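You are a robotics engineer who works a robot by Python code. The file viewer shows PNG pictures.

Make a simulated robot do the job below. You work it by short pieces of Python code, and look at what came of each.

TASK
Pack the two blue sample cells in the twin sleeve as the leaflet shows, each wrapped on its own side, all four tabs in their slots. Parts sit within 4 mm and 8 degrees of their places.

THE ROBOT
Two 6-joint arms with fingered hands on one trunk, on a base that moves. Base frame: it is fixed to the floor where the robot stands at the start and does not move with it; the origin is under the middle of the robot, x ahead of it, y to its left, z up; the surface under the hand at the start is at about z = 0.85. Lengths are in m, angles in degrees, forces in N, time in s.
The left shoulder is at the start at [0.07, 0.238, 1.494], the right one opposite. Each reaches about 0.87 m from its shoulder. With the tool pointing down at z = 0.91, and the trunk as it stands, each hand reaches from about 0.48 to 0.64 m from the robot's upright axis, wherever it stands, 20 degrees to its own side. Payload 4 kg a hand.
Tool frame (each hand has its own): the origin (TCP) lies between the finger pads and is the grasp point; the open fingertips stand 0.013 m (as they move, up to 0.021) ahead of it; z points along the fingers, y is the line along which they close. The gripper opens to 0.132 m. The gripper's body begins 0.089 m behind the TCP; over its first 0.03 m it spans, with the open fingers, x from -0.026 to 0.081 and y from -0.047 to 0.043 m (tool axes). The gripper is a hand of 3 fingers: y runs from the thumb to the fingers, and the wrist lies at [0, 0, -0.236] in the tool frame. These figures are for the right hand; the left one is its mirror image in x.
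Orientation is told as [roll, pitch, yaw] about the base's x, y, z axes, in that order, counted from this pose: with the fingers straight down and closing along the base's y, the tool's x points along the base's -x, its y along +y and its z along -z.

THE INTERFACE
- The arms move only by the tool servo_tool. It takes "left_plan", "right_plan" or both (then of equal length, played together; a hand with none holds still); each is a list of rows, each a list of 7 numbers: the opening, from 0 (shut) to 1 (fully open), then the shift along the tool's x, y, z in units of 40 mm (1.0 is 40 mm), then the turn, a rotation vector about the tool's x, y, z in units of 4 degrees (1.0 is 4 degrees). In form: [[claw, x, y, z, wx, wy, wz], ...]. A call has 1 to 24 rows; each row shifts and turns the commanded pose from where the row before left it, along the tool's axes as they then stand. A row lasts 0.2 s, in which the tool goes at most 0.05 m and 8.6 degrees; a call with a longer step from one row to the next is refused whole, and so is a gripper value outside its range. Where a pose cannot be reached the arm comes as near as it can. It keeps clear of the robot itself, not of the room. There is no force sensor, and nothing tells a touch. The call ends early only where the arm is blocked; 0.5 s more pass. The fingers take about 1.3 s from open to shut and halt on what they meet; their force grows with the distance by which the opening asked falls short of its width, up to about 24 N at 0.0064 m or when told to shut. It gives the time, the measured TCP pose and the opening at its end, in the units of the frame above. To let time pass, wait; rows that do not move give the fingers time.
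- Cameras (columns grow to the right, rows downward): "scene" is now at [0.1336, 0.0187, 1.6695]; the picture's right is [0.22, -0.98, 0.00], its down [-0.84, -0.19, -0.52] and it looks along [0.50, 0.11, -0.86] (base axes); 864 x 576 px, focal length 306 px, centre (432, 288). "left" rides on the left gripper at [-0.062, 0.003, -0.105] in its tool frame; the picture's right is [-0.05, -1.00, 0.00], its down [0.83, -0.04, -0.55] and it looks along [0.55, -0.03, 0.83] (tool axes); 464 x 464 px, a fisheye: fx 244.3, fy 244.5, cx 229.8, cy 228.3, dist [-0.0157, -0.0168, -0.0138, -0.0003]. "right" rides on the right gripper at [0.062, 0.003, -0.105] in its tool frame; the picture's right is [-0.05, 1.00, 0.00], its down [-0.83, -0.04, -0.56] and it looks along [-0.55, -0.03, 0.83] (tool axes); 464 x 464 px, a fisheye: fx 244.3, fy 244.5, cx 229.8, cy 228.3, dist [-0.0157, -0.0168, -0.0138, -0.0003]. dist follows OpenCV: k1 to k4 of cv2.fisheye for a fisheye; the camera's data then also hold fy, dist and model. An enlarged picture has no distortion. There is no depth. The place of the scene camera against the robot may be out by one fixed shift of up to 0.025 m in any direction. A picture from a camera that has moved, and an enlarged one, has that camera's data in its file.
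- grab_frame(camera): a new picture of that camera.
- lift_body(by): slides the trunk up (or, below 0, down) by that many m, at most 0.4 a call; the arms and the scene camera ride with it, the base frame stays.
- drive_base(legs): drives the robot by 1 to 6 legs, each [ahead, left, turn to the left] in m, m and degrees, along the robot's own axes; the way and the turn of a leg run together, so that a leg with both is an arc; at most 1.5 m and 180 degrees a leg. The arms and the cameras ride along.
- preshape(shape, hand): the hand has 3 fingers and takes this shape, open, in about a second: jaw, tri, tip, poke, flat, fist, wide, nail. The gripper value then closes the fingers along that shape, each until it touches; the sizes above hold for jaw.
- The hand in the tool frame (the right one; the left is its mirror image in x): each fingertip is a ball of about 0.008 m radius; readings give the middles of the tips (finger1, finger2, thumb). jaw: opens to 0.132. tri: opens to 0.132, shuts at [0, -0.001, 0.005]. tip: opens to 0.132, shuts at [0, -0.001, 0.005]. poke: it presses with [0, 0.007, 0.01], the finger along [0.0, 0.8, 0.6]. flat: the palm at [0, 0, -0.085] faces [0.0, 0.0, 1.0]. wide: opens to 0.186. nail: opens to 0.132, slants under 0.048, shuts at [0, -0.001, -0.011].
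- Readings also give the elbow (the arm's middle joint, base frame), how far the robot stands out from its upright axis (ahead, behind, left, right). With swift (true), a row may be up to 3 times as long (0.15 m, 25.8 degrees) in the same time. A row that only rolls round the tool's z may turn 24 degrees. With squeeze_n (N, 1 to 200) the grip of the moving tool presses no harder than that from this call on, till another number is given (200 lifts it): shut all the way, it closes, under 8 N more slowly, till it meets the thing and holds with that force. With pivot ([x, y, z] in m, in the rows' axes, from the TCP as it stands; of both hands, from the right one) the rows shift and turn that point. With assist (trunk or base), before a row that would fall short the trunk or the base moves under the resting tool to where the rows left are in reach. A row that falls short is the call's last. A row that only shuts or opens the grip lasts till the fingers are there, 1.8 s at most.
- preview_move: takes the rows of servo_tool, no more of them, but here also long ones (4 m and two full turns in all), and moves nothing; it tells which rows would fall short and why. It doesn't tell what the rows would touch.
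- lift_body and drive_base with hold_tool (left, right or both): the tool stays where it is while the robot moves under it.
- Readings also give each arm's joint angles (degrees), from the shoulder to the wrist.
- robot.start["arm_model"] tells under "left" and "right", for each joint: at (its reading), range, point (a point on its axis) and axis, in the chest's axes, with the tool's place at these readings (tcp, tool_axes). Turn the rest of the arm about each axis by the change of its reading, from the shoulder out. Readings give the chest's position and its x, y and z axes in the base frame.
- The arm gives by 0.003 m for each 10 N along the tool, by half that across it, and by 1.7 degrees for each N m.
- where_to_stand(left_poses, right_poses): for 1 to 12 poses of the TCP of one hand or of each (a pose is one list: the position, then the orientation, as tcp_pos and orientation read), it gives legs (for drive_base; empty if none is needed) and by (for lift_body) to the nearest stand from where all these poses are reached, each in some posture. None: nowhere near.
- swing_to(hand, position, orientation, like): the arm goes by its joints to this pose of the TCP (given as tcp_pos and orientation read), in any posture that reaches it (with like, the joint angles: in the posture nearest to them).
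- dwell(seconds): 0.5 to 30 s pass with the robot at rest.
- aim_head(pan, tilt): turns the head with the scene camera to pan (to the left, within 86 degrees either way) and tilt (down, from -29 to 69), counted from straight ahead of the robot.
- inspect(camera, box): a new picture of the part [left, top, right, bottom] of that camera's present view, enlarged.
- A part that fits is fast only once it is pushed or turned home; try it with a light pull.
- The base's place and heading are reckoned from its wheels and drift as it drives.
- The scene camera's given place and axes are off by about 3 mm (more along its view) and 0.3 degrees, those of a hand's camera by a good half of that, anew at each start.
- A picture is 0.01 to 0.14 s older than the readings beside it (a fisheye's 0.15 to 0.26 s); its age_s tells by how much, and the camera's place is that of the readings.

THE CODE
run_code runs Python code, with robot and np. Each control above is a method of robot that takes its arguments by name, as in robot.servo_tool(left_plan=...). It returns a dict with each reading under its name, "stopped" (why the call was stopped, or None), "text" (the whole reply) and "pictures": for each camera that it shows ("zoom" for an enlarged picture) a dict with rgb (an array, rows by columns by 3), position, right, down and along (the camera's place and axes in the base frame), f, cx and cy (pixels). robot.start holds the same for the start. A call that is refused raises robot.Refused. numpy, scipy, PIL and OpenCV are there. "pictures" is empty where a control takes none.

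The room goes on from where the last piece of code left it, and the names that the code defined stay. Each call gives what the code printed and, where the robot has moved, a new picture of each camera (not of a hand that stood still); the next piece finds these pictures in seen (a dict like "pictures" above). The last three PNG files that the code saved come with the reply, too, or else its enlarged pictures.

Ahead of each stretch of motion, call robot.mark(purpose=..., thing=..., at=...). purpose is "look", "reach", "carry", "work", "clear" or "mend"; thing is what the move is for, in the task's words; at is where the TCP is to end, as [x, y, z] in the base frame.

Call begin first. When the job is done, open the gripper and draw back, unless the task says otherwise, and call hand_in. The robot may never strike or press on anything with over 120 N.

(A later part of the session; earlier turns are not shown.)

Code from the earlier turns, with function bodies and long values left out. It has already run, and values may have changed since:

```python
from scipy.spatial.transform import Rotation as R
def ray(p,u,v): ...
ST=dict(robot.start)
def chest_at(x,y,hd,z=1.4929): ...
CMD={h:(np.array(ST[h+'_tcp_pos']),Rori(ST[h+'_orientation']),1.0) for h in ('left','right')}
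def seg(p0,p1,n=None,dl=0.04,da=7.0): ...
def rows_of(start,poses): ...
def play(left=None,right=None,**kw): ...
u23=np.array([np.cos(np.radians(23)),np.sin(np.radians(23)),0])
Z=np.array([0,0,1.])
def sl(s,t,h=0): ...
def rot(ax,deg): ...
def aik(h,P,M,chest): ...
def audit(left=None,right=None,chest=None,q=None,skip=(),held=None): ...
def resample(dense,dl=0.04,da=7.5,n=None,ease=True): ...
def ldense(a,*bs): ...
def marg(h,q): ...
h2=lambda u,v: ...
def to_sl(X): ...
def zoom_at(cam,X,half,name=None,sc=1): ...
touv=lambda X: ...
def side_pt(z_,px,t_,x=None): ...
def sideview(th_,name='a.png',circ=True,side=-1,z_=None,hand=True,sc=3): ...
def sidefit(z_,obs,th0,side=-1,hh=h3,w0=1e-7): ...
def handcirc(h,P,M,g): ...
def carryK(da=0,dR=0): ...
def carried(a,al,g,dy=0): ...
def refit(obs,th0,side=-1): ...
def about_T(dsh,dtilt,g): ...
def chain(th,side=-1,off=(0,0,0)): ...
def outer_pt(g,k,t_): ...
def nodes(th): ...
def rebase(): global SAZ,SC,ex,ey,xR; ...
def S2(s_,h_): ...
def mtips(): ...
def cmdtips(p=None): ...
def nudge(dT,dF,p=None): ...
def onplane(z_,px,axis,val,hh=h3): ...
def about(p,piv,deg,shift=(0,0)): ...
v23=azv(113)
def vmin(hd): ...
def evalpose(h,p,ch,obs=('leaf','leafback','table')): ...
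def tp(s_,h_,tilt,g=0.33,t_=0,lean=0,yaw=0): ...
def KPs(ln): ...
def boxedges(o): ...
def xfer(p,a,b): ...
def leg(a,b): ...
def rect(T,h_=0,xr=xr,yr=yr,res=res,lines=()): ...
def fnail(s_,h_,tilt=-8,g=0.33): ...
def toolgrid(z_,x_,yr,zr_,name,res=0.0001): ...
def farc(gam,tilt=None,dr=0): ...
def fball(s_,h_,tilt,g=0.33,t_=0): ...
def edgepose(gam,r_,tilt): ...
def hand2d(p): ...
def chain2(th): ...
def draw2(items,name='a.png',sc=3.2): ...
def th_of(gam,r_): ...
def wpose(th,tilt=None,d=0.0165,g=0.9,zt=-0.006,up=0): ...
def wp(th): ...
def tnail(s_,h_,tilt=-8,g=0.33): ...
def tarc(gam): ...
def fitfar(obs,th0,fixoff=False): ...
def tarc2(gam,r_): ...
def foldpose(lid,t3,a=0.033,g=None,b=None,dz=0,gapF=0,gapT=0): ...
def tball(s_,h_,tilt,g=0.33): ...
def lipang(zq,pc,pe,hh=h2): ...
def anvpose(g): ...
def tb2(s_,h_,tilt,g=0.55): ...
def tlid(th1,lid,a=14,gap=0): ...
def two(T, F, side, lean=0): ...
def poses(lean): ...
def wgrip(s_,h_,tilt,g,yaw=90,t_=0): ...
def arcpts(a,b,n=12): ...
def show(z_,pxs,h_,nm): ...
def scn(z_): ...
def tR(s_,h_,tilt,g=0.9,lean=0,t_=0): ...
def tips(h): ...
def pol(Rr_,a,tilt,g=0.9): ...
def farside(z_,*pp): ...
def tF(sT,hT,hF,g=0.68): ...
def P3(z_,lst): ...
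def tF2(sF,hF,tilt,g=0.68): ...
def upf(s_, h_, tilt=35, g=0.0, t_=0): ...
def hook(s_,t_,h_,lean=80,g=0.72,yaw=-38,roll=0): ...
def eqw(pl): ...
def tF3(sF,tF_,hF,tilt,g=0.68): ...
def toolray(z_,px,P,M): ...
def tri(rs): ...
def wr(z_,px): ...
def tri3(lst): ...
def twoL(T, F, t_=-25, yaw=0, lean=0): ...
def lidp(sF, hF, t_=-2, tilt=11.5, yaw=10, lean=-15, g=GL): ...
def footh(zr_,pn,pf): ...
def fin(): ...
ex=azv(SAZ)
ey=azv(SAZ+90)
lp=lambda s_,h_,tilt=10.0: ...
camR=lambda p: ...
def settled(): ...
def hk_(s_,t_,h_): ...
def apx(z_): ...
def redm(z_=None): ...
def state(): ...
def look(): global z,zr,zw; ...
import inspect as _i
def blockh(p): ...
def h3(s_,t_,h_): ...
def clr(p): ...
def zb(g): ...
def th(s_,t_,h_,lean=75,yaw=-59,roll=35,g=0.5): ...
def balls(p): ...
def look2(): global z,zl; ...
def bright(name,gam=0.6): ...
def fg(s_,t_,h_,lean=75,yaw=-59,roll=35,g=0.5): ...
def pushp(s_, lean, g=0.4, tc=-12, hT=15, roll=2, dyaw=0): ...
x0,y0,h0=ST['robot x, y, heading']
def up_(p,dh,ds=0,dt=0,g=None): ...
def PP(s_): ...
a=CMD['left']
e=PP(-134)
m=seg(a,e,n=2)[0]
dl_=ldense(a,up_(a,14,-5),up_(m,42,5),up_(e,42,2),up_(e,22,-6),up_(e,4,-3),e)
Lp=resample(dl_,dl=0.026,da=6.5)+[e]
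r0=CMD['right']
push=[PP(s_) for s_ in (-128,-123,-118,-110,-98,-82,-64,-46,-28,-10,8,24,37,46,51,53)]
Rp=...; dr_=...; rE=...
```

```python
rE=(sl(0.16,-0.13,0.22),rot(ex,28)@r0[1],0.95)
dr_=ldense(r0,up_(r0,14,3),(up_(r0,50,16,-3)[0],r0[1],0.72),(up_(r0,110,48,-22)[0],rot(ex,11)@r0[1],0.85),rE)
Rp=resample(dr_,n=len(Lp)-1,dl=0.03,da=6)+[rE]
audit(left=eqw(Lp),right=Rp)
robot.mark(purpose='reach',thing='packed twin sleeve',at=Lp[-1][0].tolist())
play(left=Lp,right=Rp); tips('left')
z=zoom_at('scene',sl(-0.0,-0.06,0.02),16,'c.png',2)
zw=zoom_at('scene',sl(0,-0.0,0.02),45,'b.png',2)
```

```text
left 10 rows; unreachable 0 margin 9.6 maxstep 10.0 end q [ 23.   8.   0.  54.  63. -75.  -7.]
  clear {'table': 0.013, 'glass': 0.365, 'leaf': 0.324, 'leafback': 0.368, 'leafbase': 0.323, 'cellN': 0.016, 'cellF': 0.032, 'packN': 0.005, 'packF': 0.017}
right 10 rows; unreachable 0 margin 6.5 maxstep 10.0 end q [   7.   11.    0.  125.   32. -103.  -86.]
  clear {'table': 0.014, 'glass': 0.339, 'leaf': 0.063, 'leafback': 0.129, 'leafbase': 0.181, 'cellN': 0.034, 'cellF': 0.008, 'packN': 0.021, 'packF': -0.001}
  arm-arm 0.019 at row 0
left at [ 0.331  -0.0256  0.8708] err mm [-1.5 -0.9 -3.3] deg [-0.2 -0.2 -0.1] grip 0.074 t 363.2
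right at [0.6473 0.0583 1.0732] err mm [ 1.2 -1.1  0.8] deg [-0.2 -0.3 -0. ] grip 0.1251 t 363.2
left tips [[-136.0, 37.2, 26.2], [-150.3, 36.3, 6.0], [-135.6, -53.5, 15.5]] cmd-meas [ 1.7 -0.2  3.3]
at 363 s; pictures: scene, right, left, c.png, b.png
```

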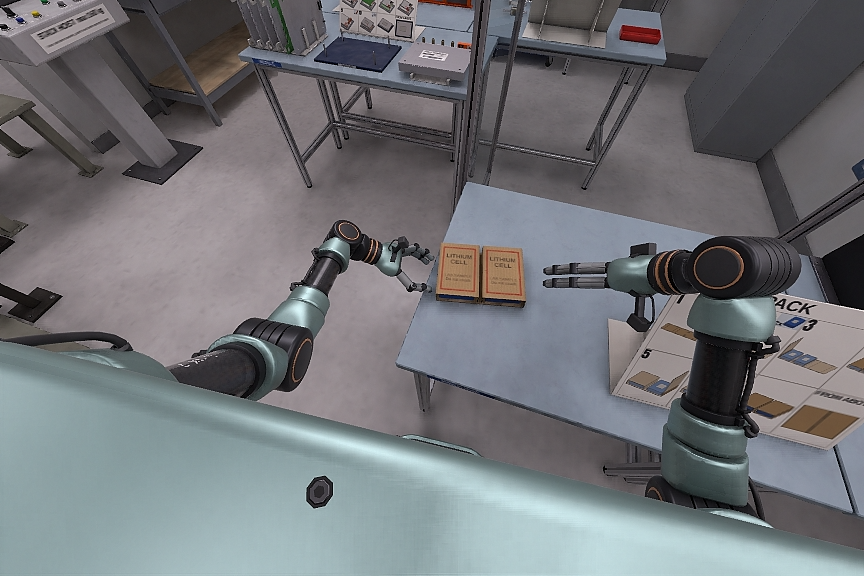

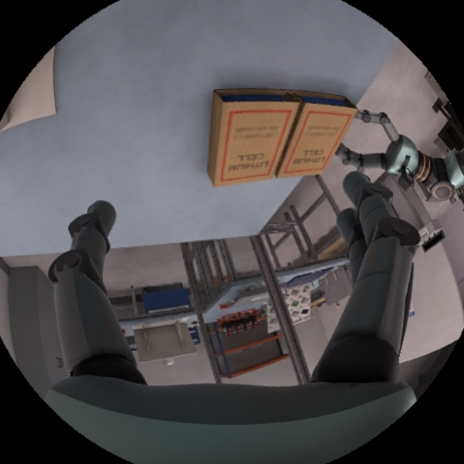

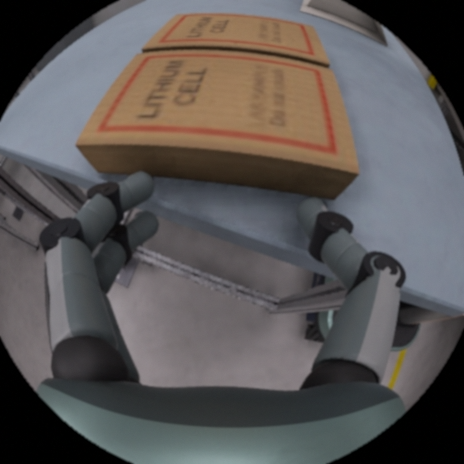

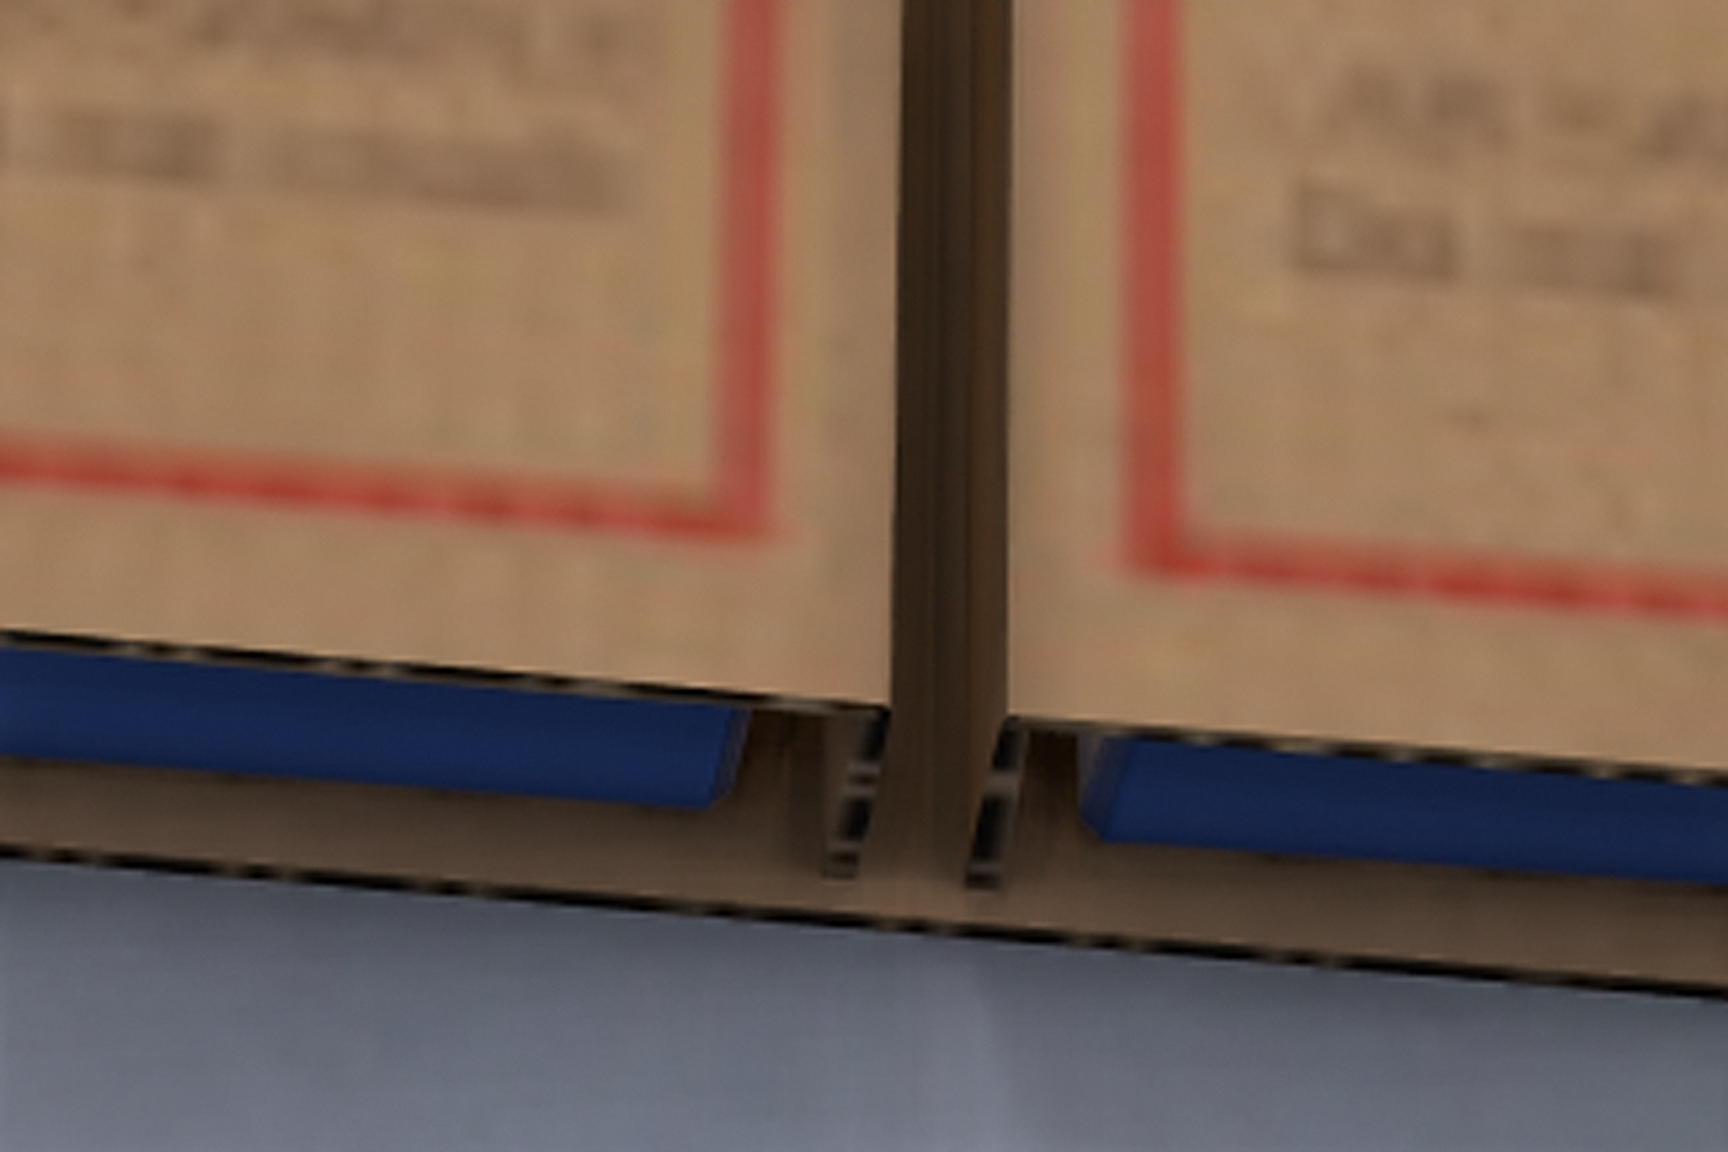

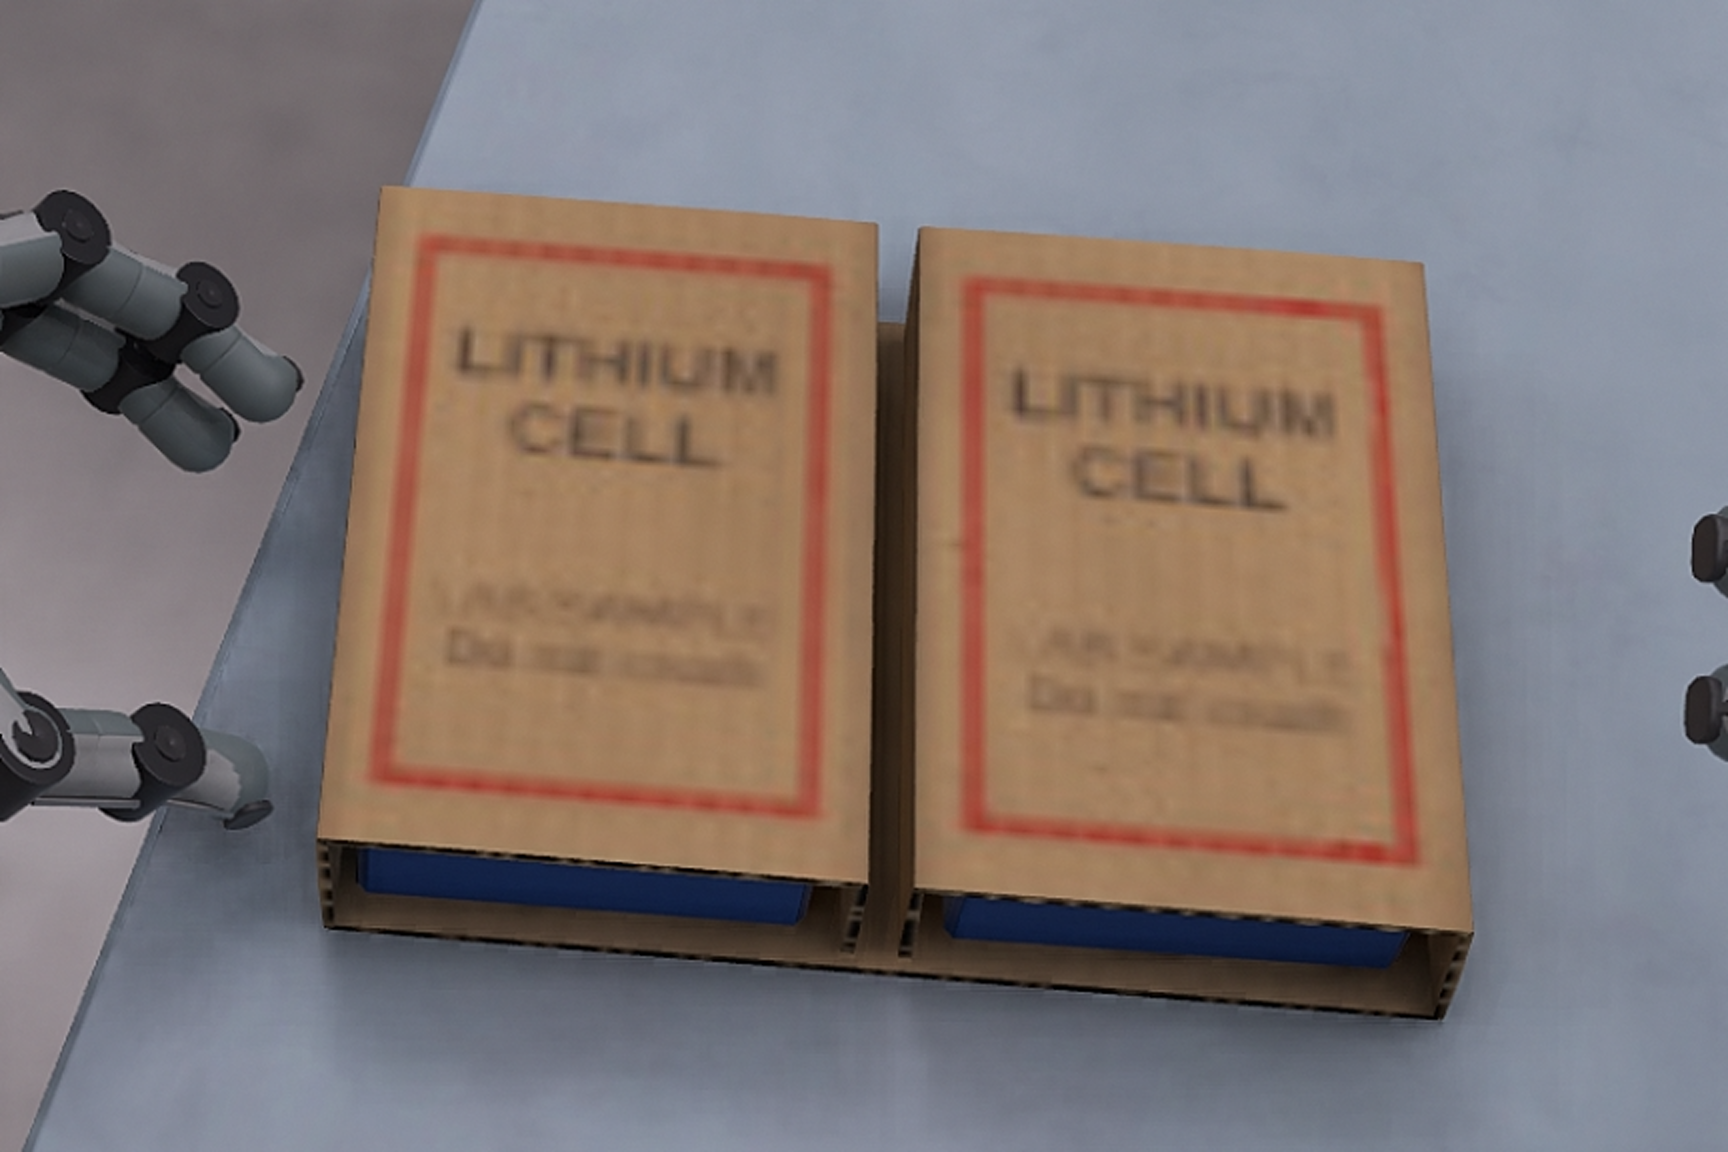

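```python
zA=zoom_at('scene',sl(-0.095,-0.08,0.015),16,'a.png',2); bright('a.png',0.75)
zB=zoom_at('scene',sl(0.095,-0.08,0.015),16,'b.png',2); bright('b.png',0.75)
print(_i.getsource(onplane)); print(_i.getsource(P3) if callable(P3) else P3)
```

```text
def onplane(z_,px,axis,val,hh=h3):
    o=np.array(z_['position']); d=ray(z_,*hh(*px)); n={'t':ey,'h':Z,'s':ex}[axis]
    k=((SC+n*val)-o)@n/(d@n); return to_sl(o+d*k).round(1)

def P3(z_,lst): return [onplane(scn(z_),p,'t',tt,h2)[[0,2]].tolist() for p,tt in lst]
at 363 s; pictures: a.png, b.png
```

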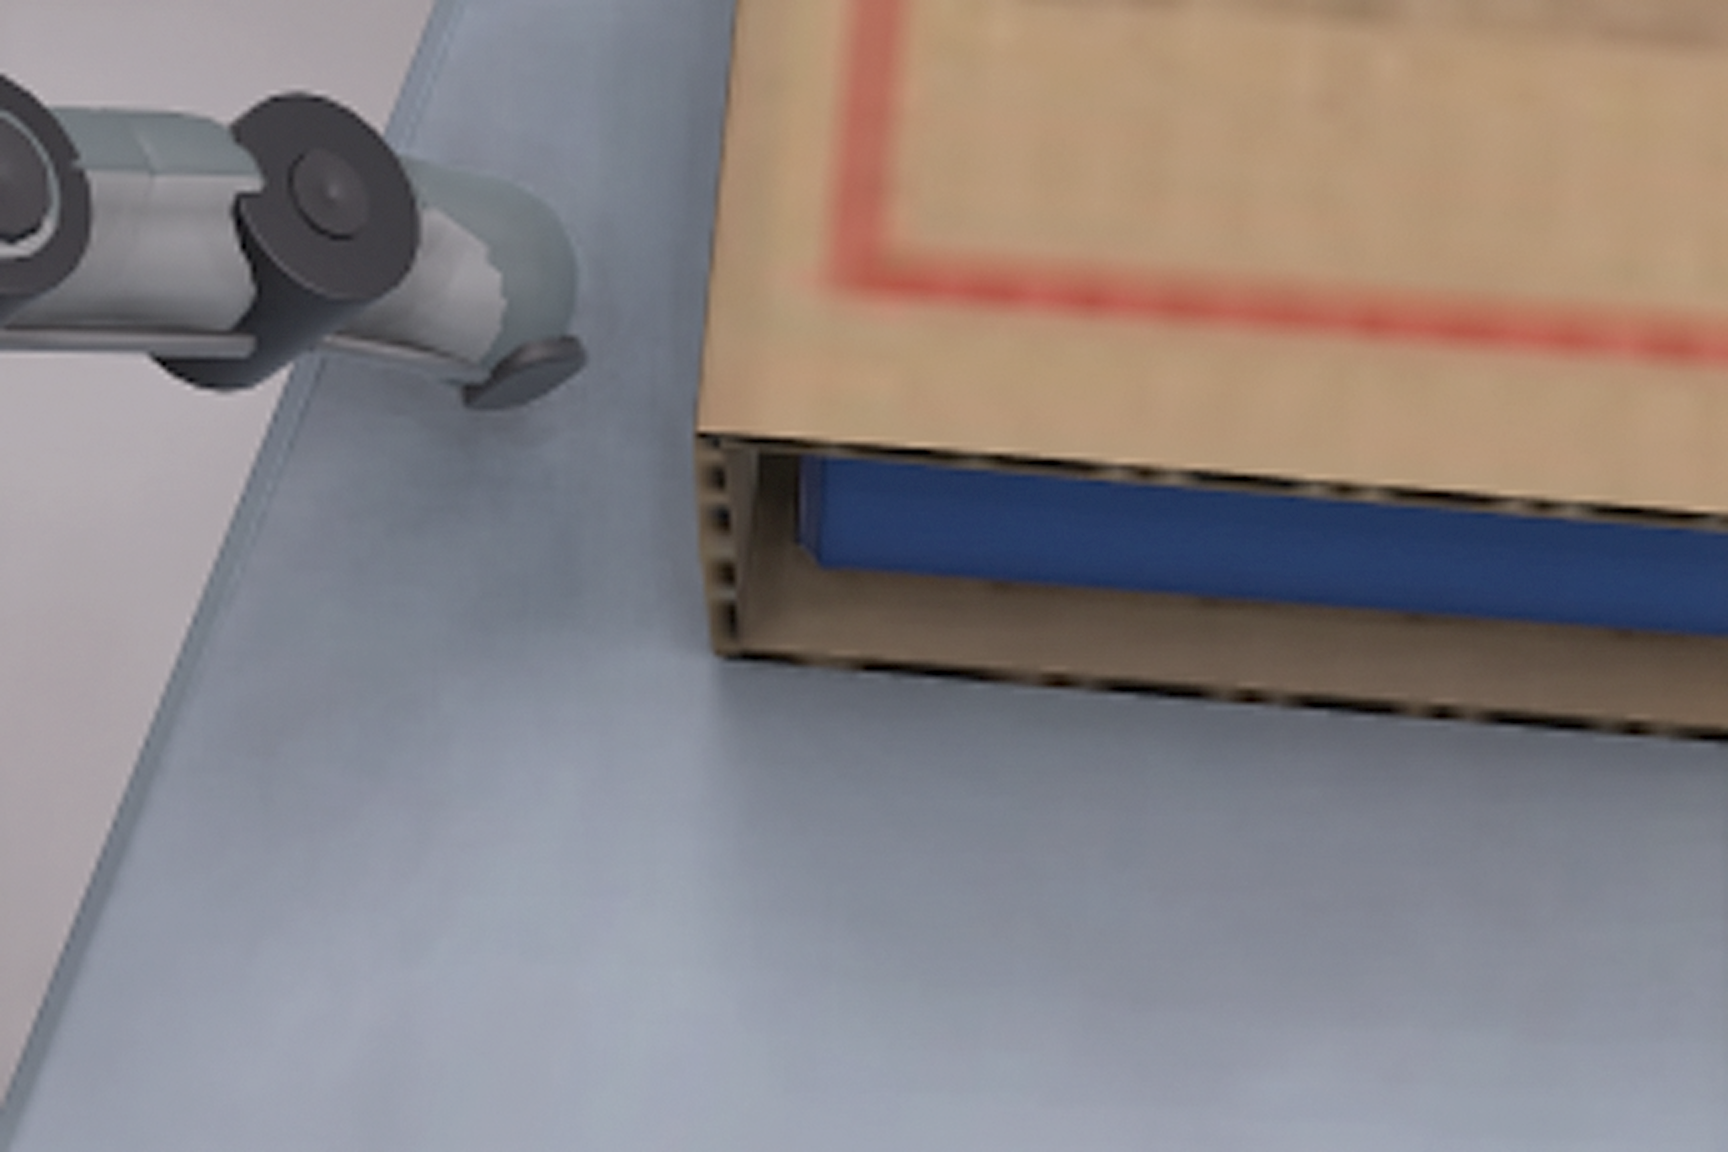

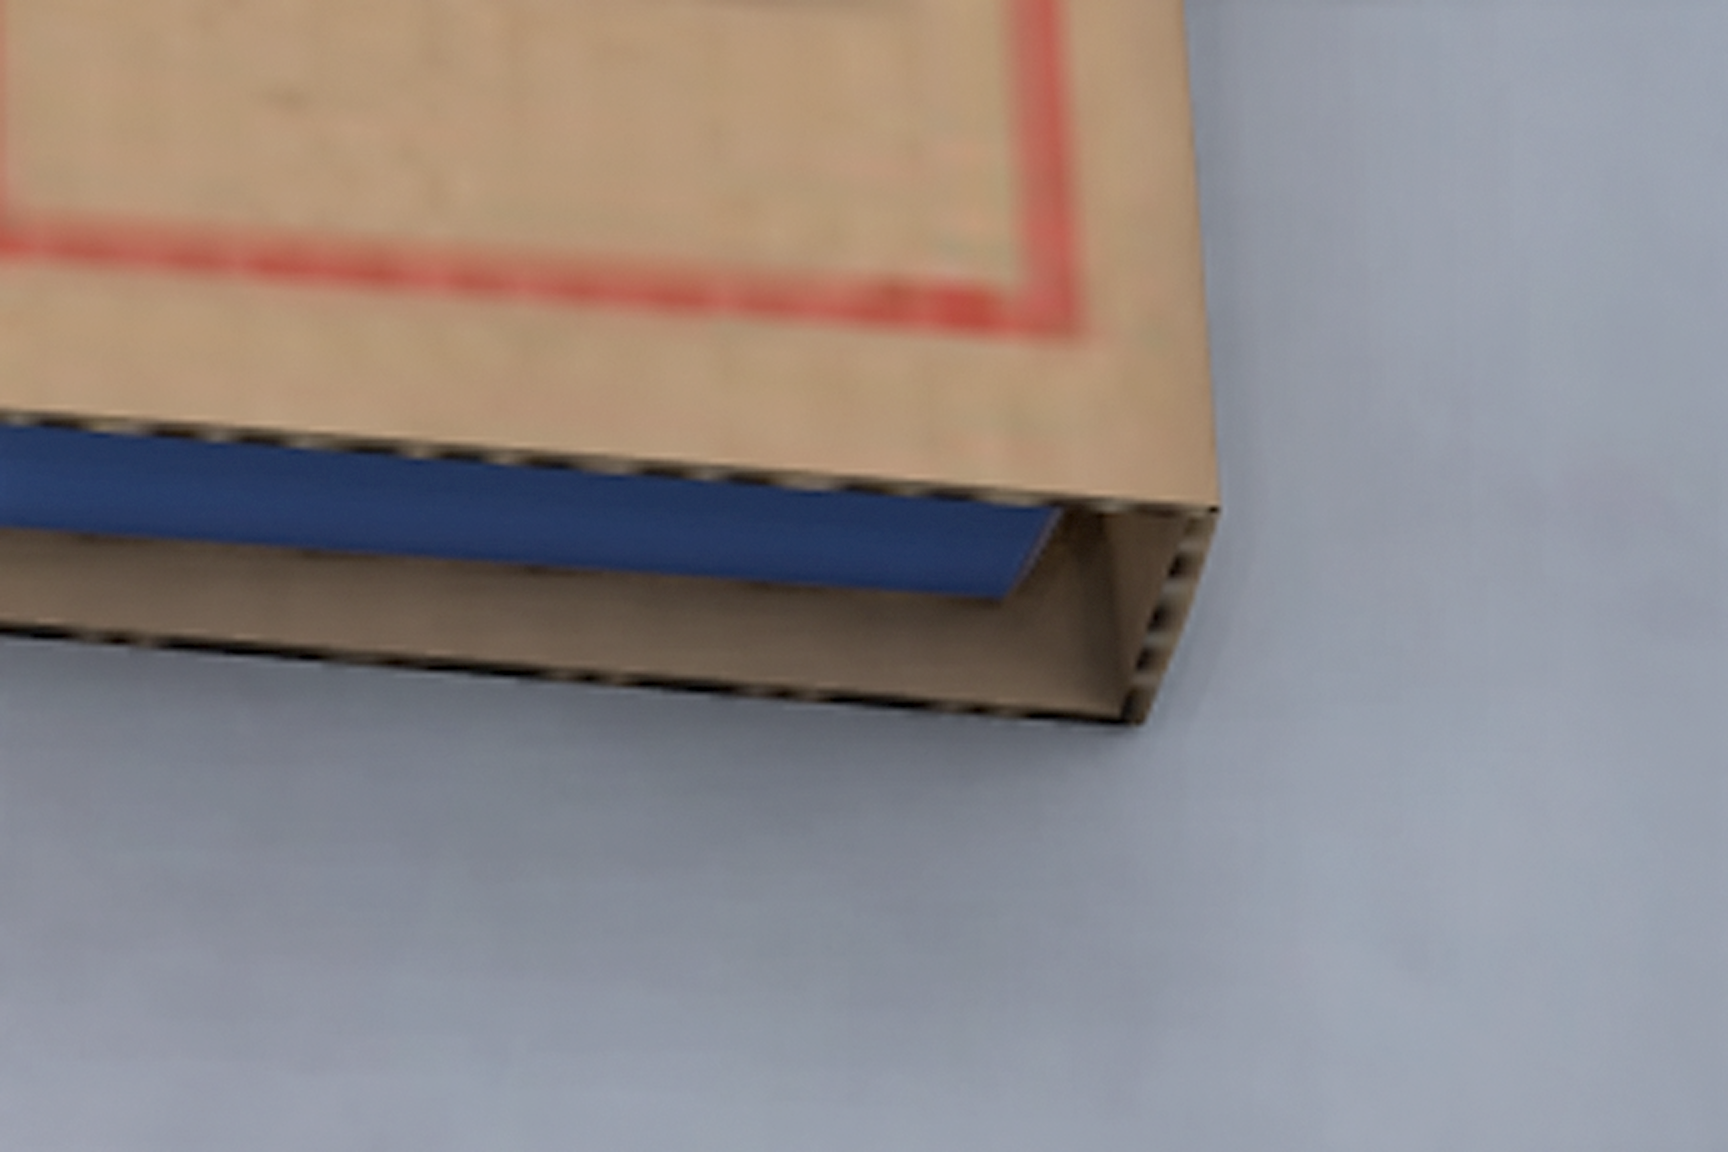

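```python
def rayq(z_,px):
    z_=scn(z_); return np.array(z_['position']),ray(z_,*h2(*px))
def hit(z_,px,P0,n):
    o,d=rayq(z_,px); return o+d*((P0-o)@n/(d@n))
# base's lower corners on the bench
A0=hit(zA,(713,657),sl(0,0,-0.003),Z); B0=hit(zB,(1141,727),sl(0,0,-0.003),Z)
e1=(B0-A0)/np.linalg.norm(B0-A0); e2=np.cross(Z,e1); C0=(A0+B0)/2
print('len',np.linalg.norm(B0-A0),'az',np.degrees(np.arctan2(e1[1],e1[0])),to_sl(C0))
def sh(z_,px,dt=0):
    X=hit(z_,px,C0+e2*dt/1000,e2)-C0; return np.array([X@e1,X[2]-0.003])*1000
def onb(z_,px):
    X=hit(z_,px,sl(0,0,0),Z)-C0; return (np.array([X@e1,X@e2])*1000).round(1)
def ang(a,b): return round(float(np.degrees(np.arctan2(b[0]-a[0],b[1]-a[1]))),1)
nw0,nw1=sh(zA,(712,650)),sh(zA,(695,432)); fw0,fw1=sh(zB,(1144,720)),sh(zB,(1221,505))
print('near wall',nw0.round(1),nw1.round(1),ang(nw0,nw1),'far wall',fw0.round(1),fw1.round(1),ang(fw0,fw1))
nl0,nl1=sh(z,(856,880),3),sh(z,(888,712),3); fl0,fl1=sh(z,(964,888),3),sh(z,(1003,718),3)
print('near lip',nl0.round(1),nl1.round(1),ang(nl0,nl1),'far lip',fl0.round(1),fl1.round(1),ang(fl0,fl1))
print('lid edges',sh(z,(890,704)).round(1),sh(z,(1006,714)).round(1))
print('near cell',onb(zA,(798,545)),onb(zA,(820,567)),onb(z,(712,808)),onb(z,(732,790)),'far cell',onb(z,(1080,820)),onb(z,(1102,840)),onb(zB,(1003,600)))
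```

```text
len 0.22700285798610761 az 36.444464519188536 [ -0.3423 -80.8073  -3.    ]
near wall [-113.6   -1.8] [-115.4   33.5] -2.8 far wall [113.4  -1.8] [110.3  33.8] -5.0
near lip [-5.3 -0.7] [-6.3 27. ] -2.1 far lip [ 3.4 -0.5] [ 2.6 27.5] -1.6
lid edges [-7.  33.5] [ 2.1 33.4]
near cell [-107.3    9.5] [-105.4    7.6] [-17.2   8.2] [-15.6  10.1] far cell [12.7  9.9] [14.5  8.2] [102.2   9. ]
at 363 s; pictures: none, as the robot has not moved
```

```python
push=[up_(PP(s_),dh) for s_,dh in ((-130,3),(-126,4.5),(-122,4.5),(-118,4.5),(-111,4.5),(-100,4.5),(-85,4.5),(-67,4.5),(-48,4.5),(-29,4.5),(-10,4.5),(9,4.5),(26,4.5),(40,4.5),(50,4.5),(56,4.5),(58,4.5))]
audit(left=eqw(push),skip=('packN','packF','cellN','cellF'))
pv=robot.preview_move(left_plan=rows_of(CMD['left'],push)); print(pv['text'][:500])
```

```text
left 17 rows; unreachable 0 margin 3.8 maxstep 2.0 end q [ 31. -12.   0.  41.  48. -62.  -3.]
  clear {'table': 0.01, 'glass': 0.318, 'leaf': 0.292, 'leafback': 0.312, 'leafbase': 0.266}
  arm-arm 0.142 at row 16
every row is in reach
left fingertips at the last pose, as now bent (base frame): [[0.463, 0.131, 0.885], [0.453, 0.122, 0.866], [0.518, 0.059, 0.875]]
at 363 s; pictures: scene
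```

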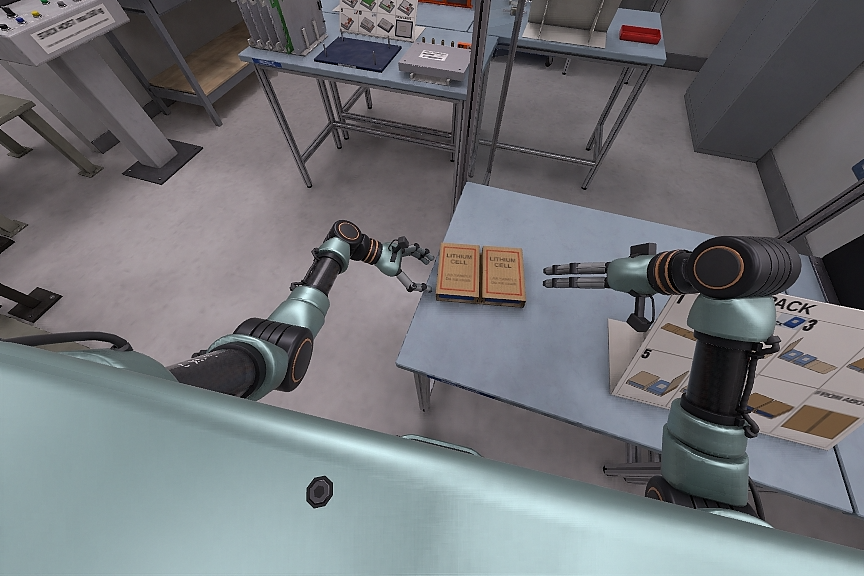

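```python
robot.mark(purpose='carry',thing='packed twin sleeve',at=push[-1][0].tolist())
play(left=push); tips('left')
zw=zoom_at('scene',sl(0.175,-0.0,0.02),55,'b.png',2)
```

```text
left at [0.4825 0.0886 0.8766] err mm [-3.4 -2.2 -2. ] deg [-0.5 -0.  -0.3] grip 0.0748 t 367.3
left tips [[53.3, 37.3, 32.1], [39.5, 36.4, 11.7], [54.3, -53.7, 21.5]] cmd-meas [ 4.  -0.3  2. ]
at 367 s; pictures: scene, left, b.png
```

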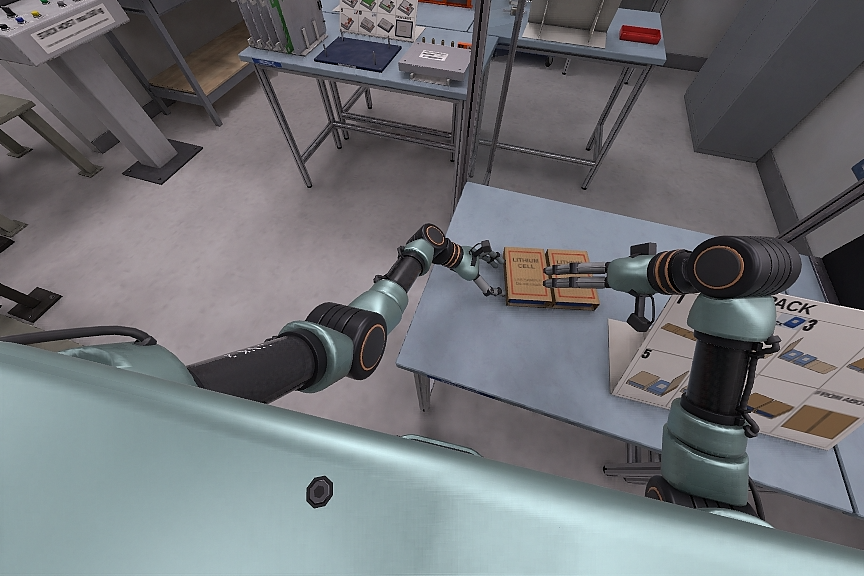

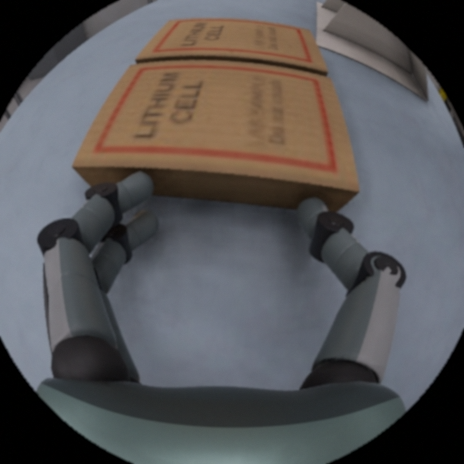

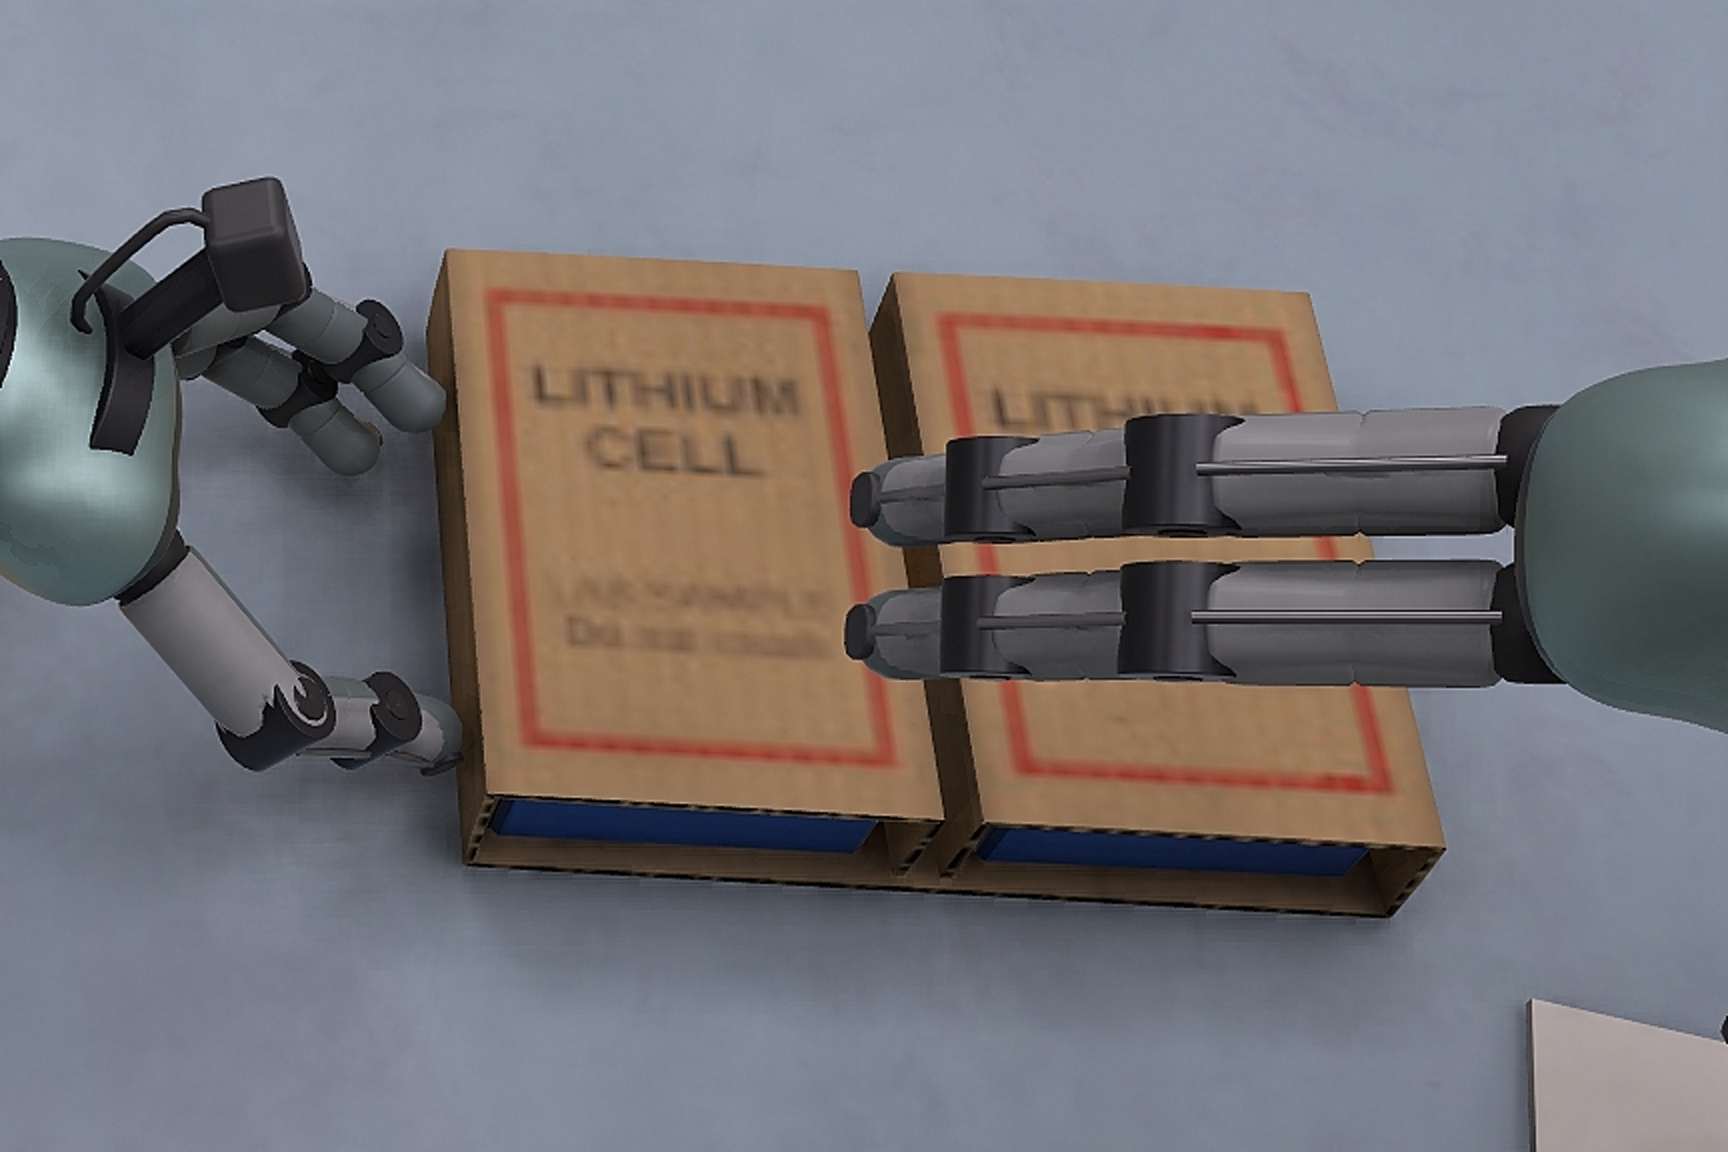

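```python
a=CMD['left']
e=up_(a,150,-150,-50,0.9)
Lp=resample(ldense(a,up_(a,3,-18),up_(a,45,-65,-10,0.55),e),dl=0.035)+[e]
audit(left=eqw(Lp),skip=('packN','packF','cellN','cellF'))
robot.mark(purpose='clear',thing='packed twin sleeve',at=e[0].tolist())
play(left=Lp)
zA=zoom_at('scene',sl(0.08,-0.08,0.015),16,'a.png',2); bright('a.png',0.75)
zM=zoom_at('scene',sl(0.175,-0.08,0.015),16,'b.png',2); bright('b.png',0.75)
zB=zoom_at('scene',sl(0.27,-0.08,0.015),16,'c.png',2); bright('c.png',0.75)
```

```text
left 9 rows; unreachable 0 margin 6.3 maxstep 11.0 end q [ 13.   5.   0.  97.  56. -91.  23.]
  clear {'table': 0.013, 'glass': 0.322, 'leaf': 0.303, 'leafback': 0.327, 'leafbase': 0.281}
  arm-arm 0.149 at row 0
left at [ 0.3955 -0.0415  1.0266] err mm [-0.6 -2.1 -2. ] deg [-0.3 -0.1  0.1] grip 0.1638 t 369.6
at 370 s; pictures: scene, left, a.png, b.png, c.png
```

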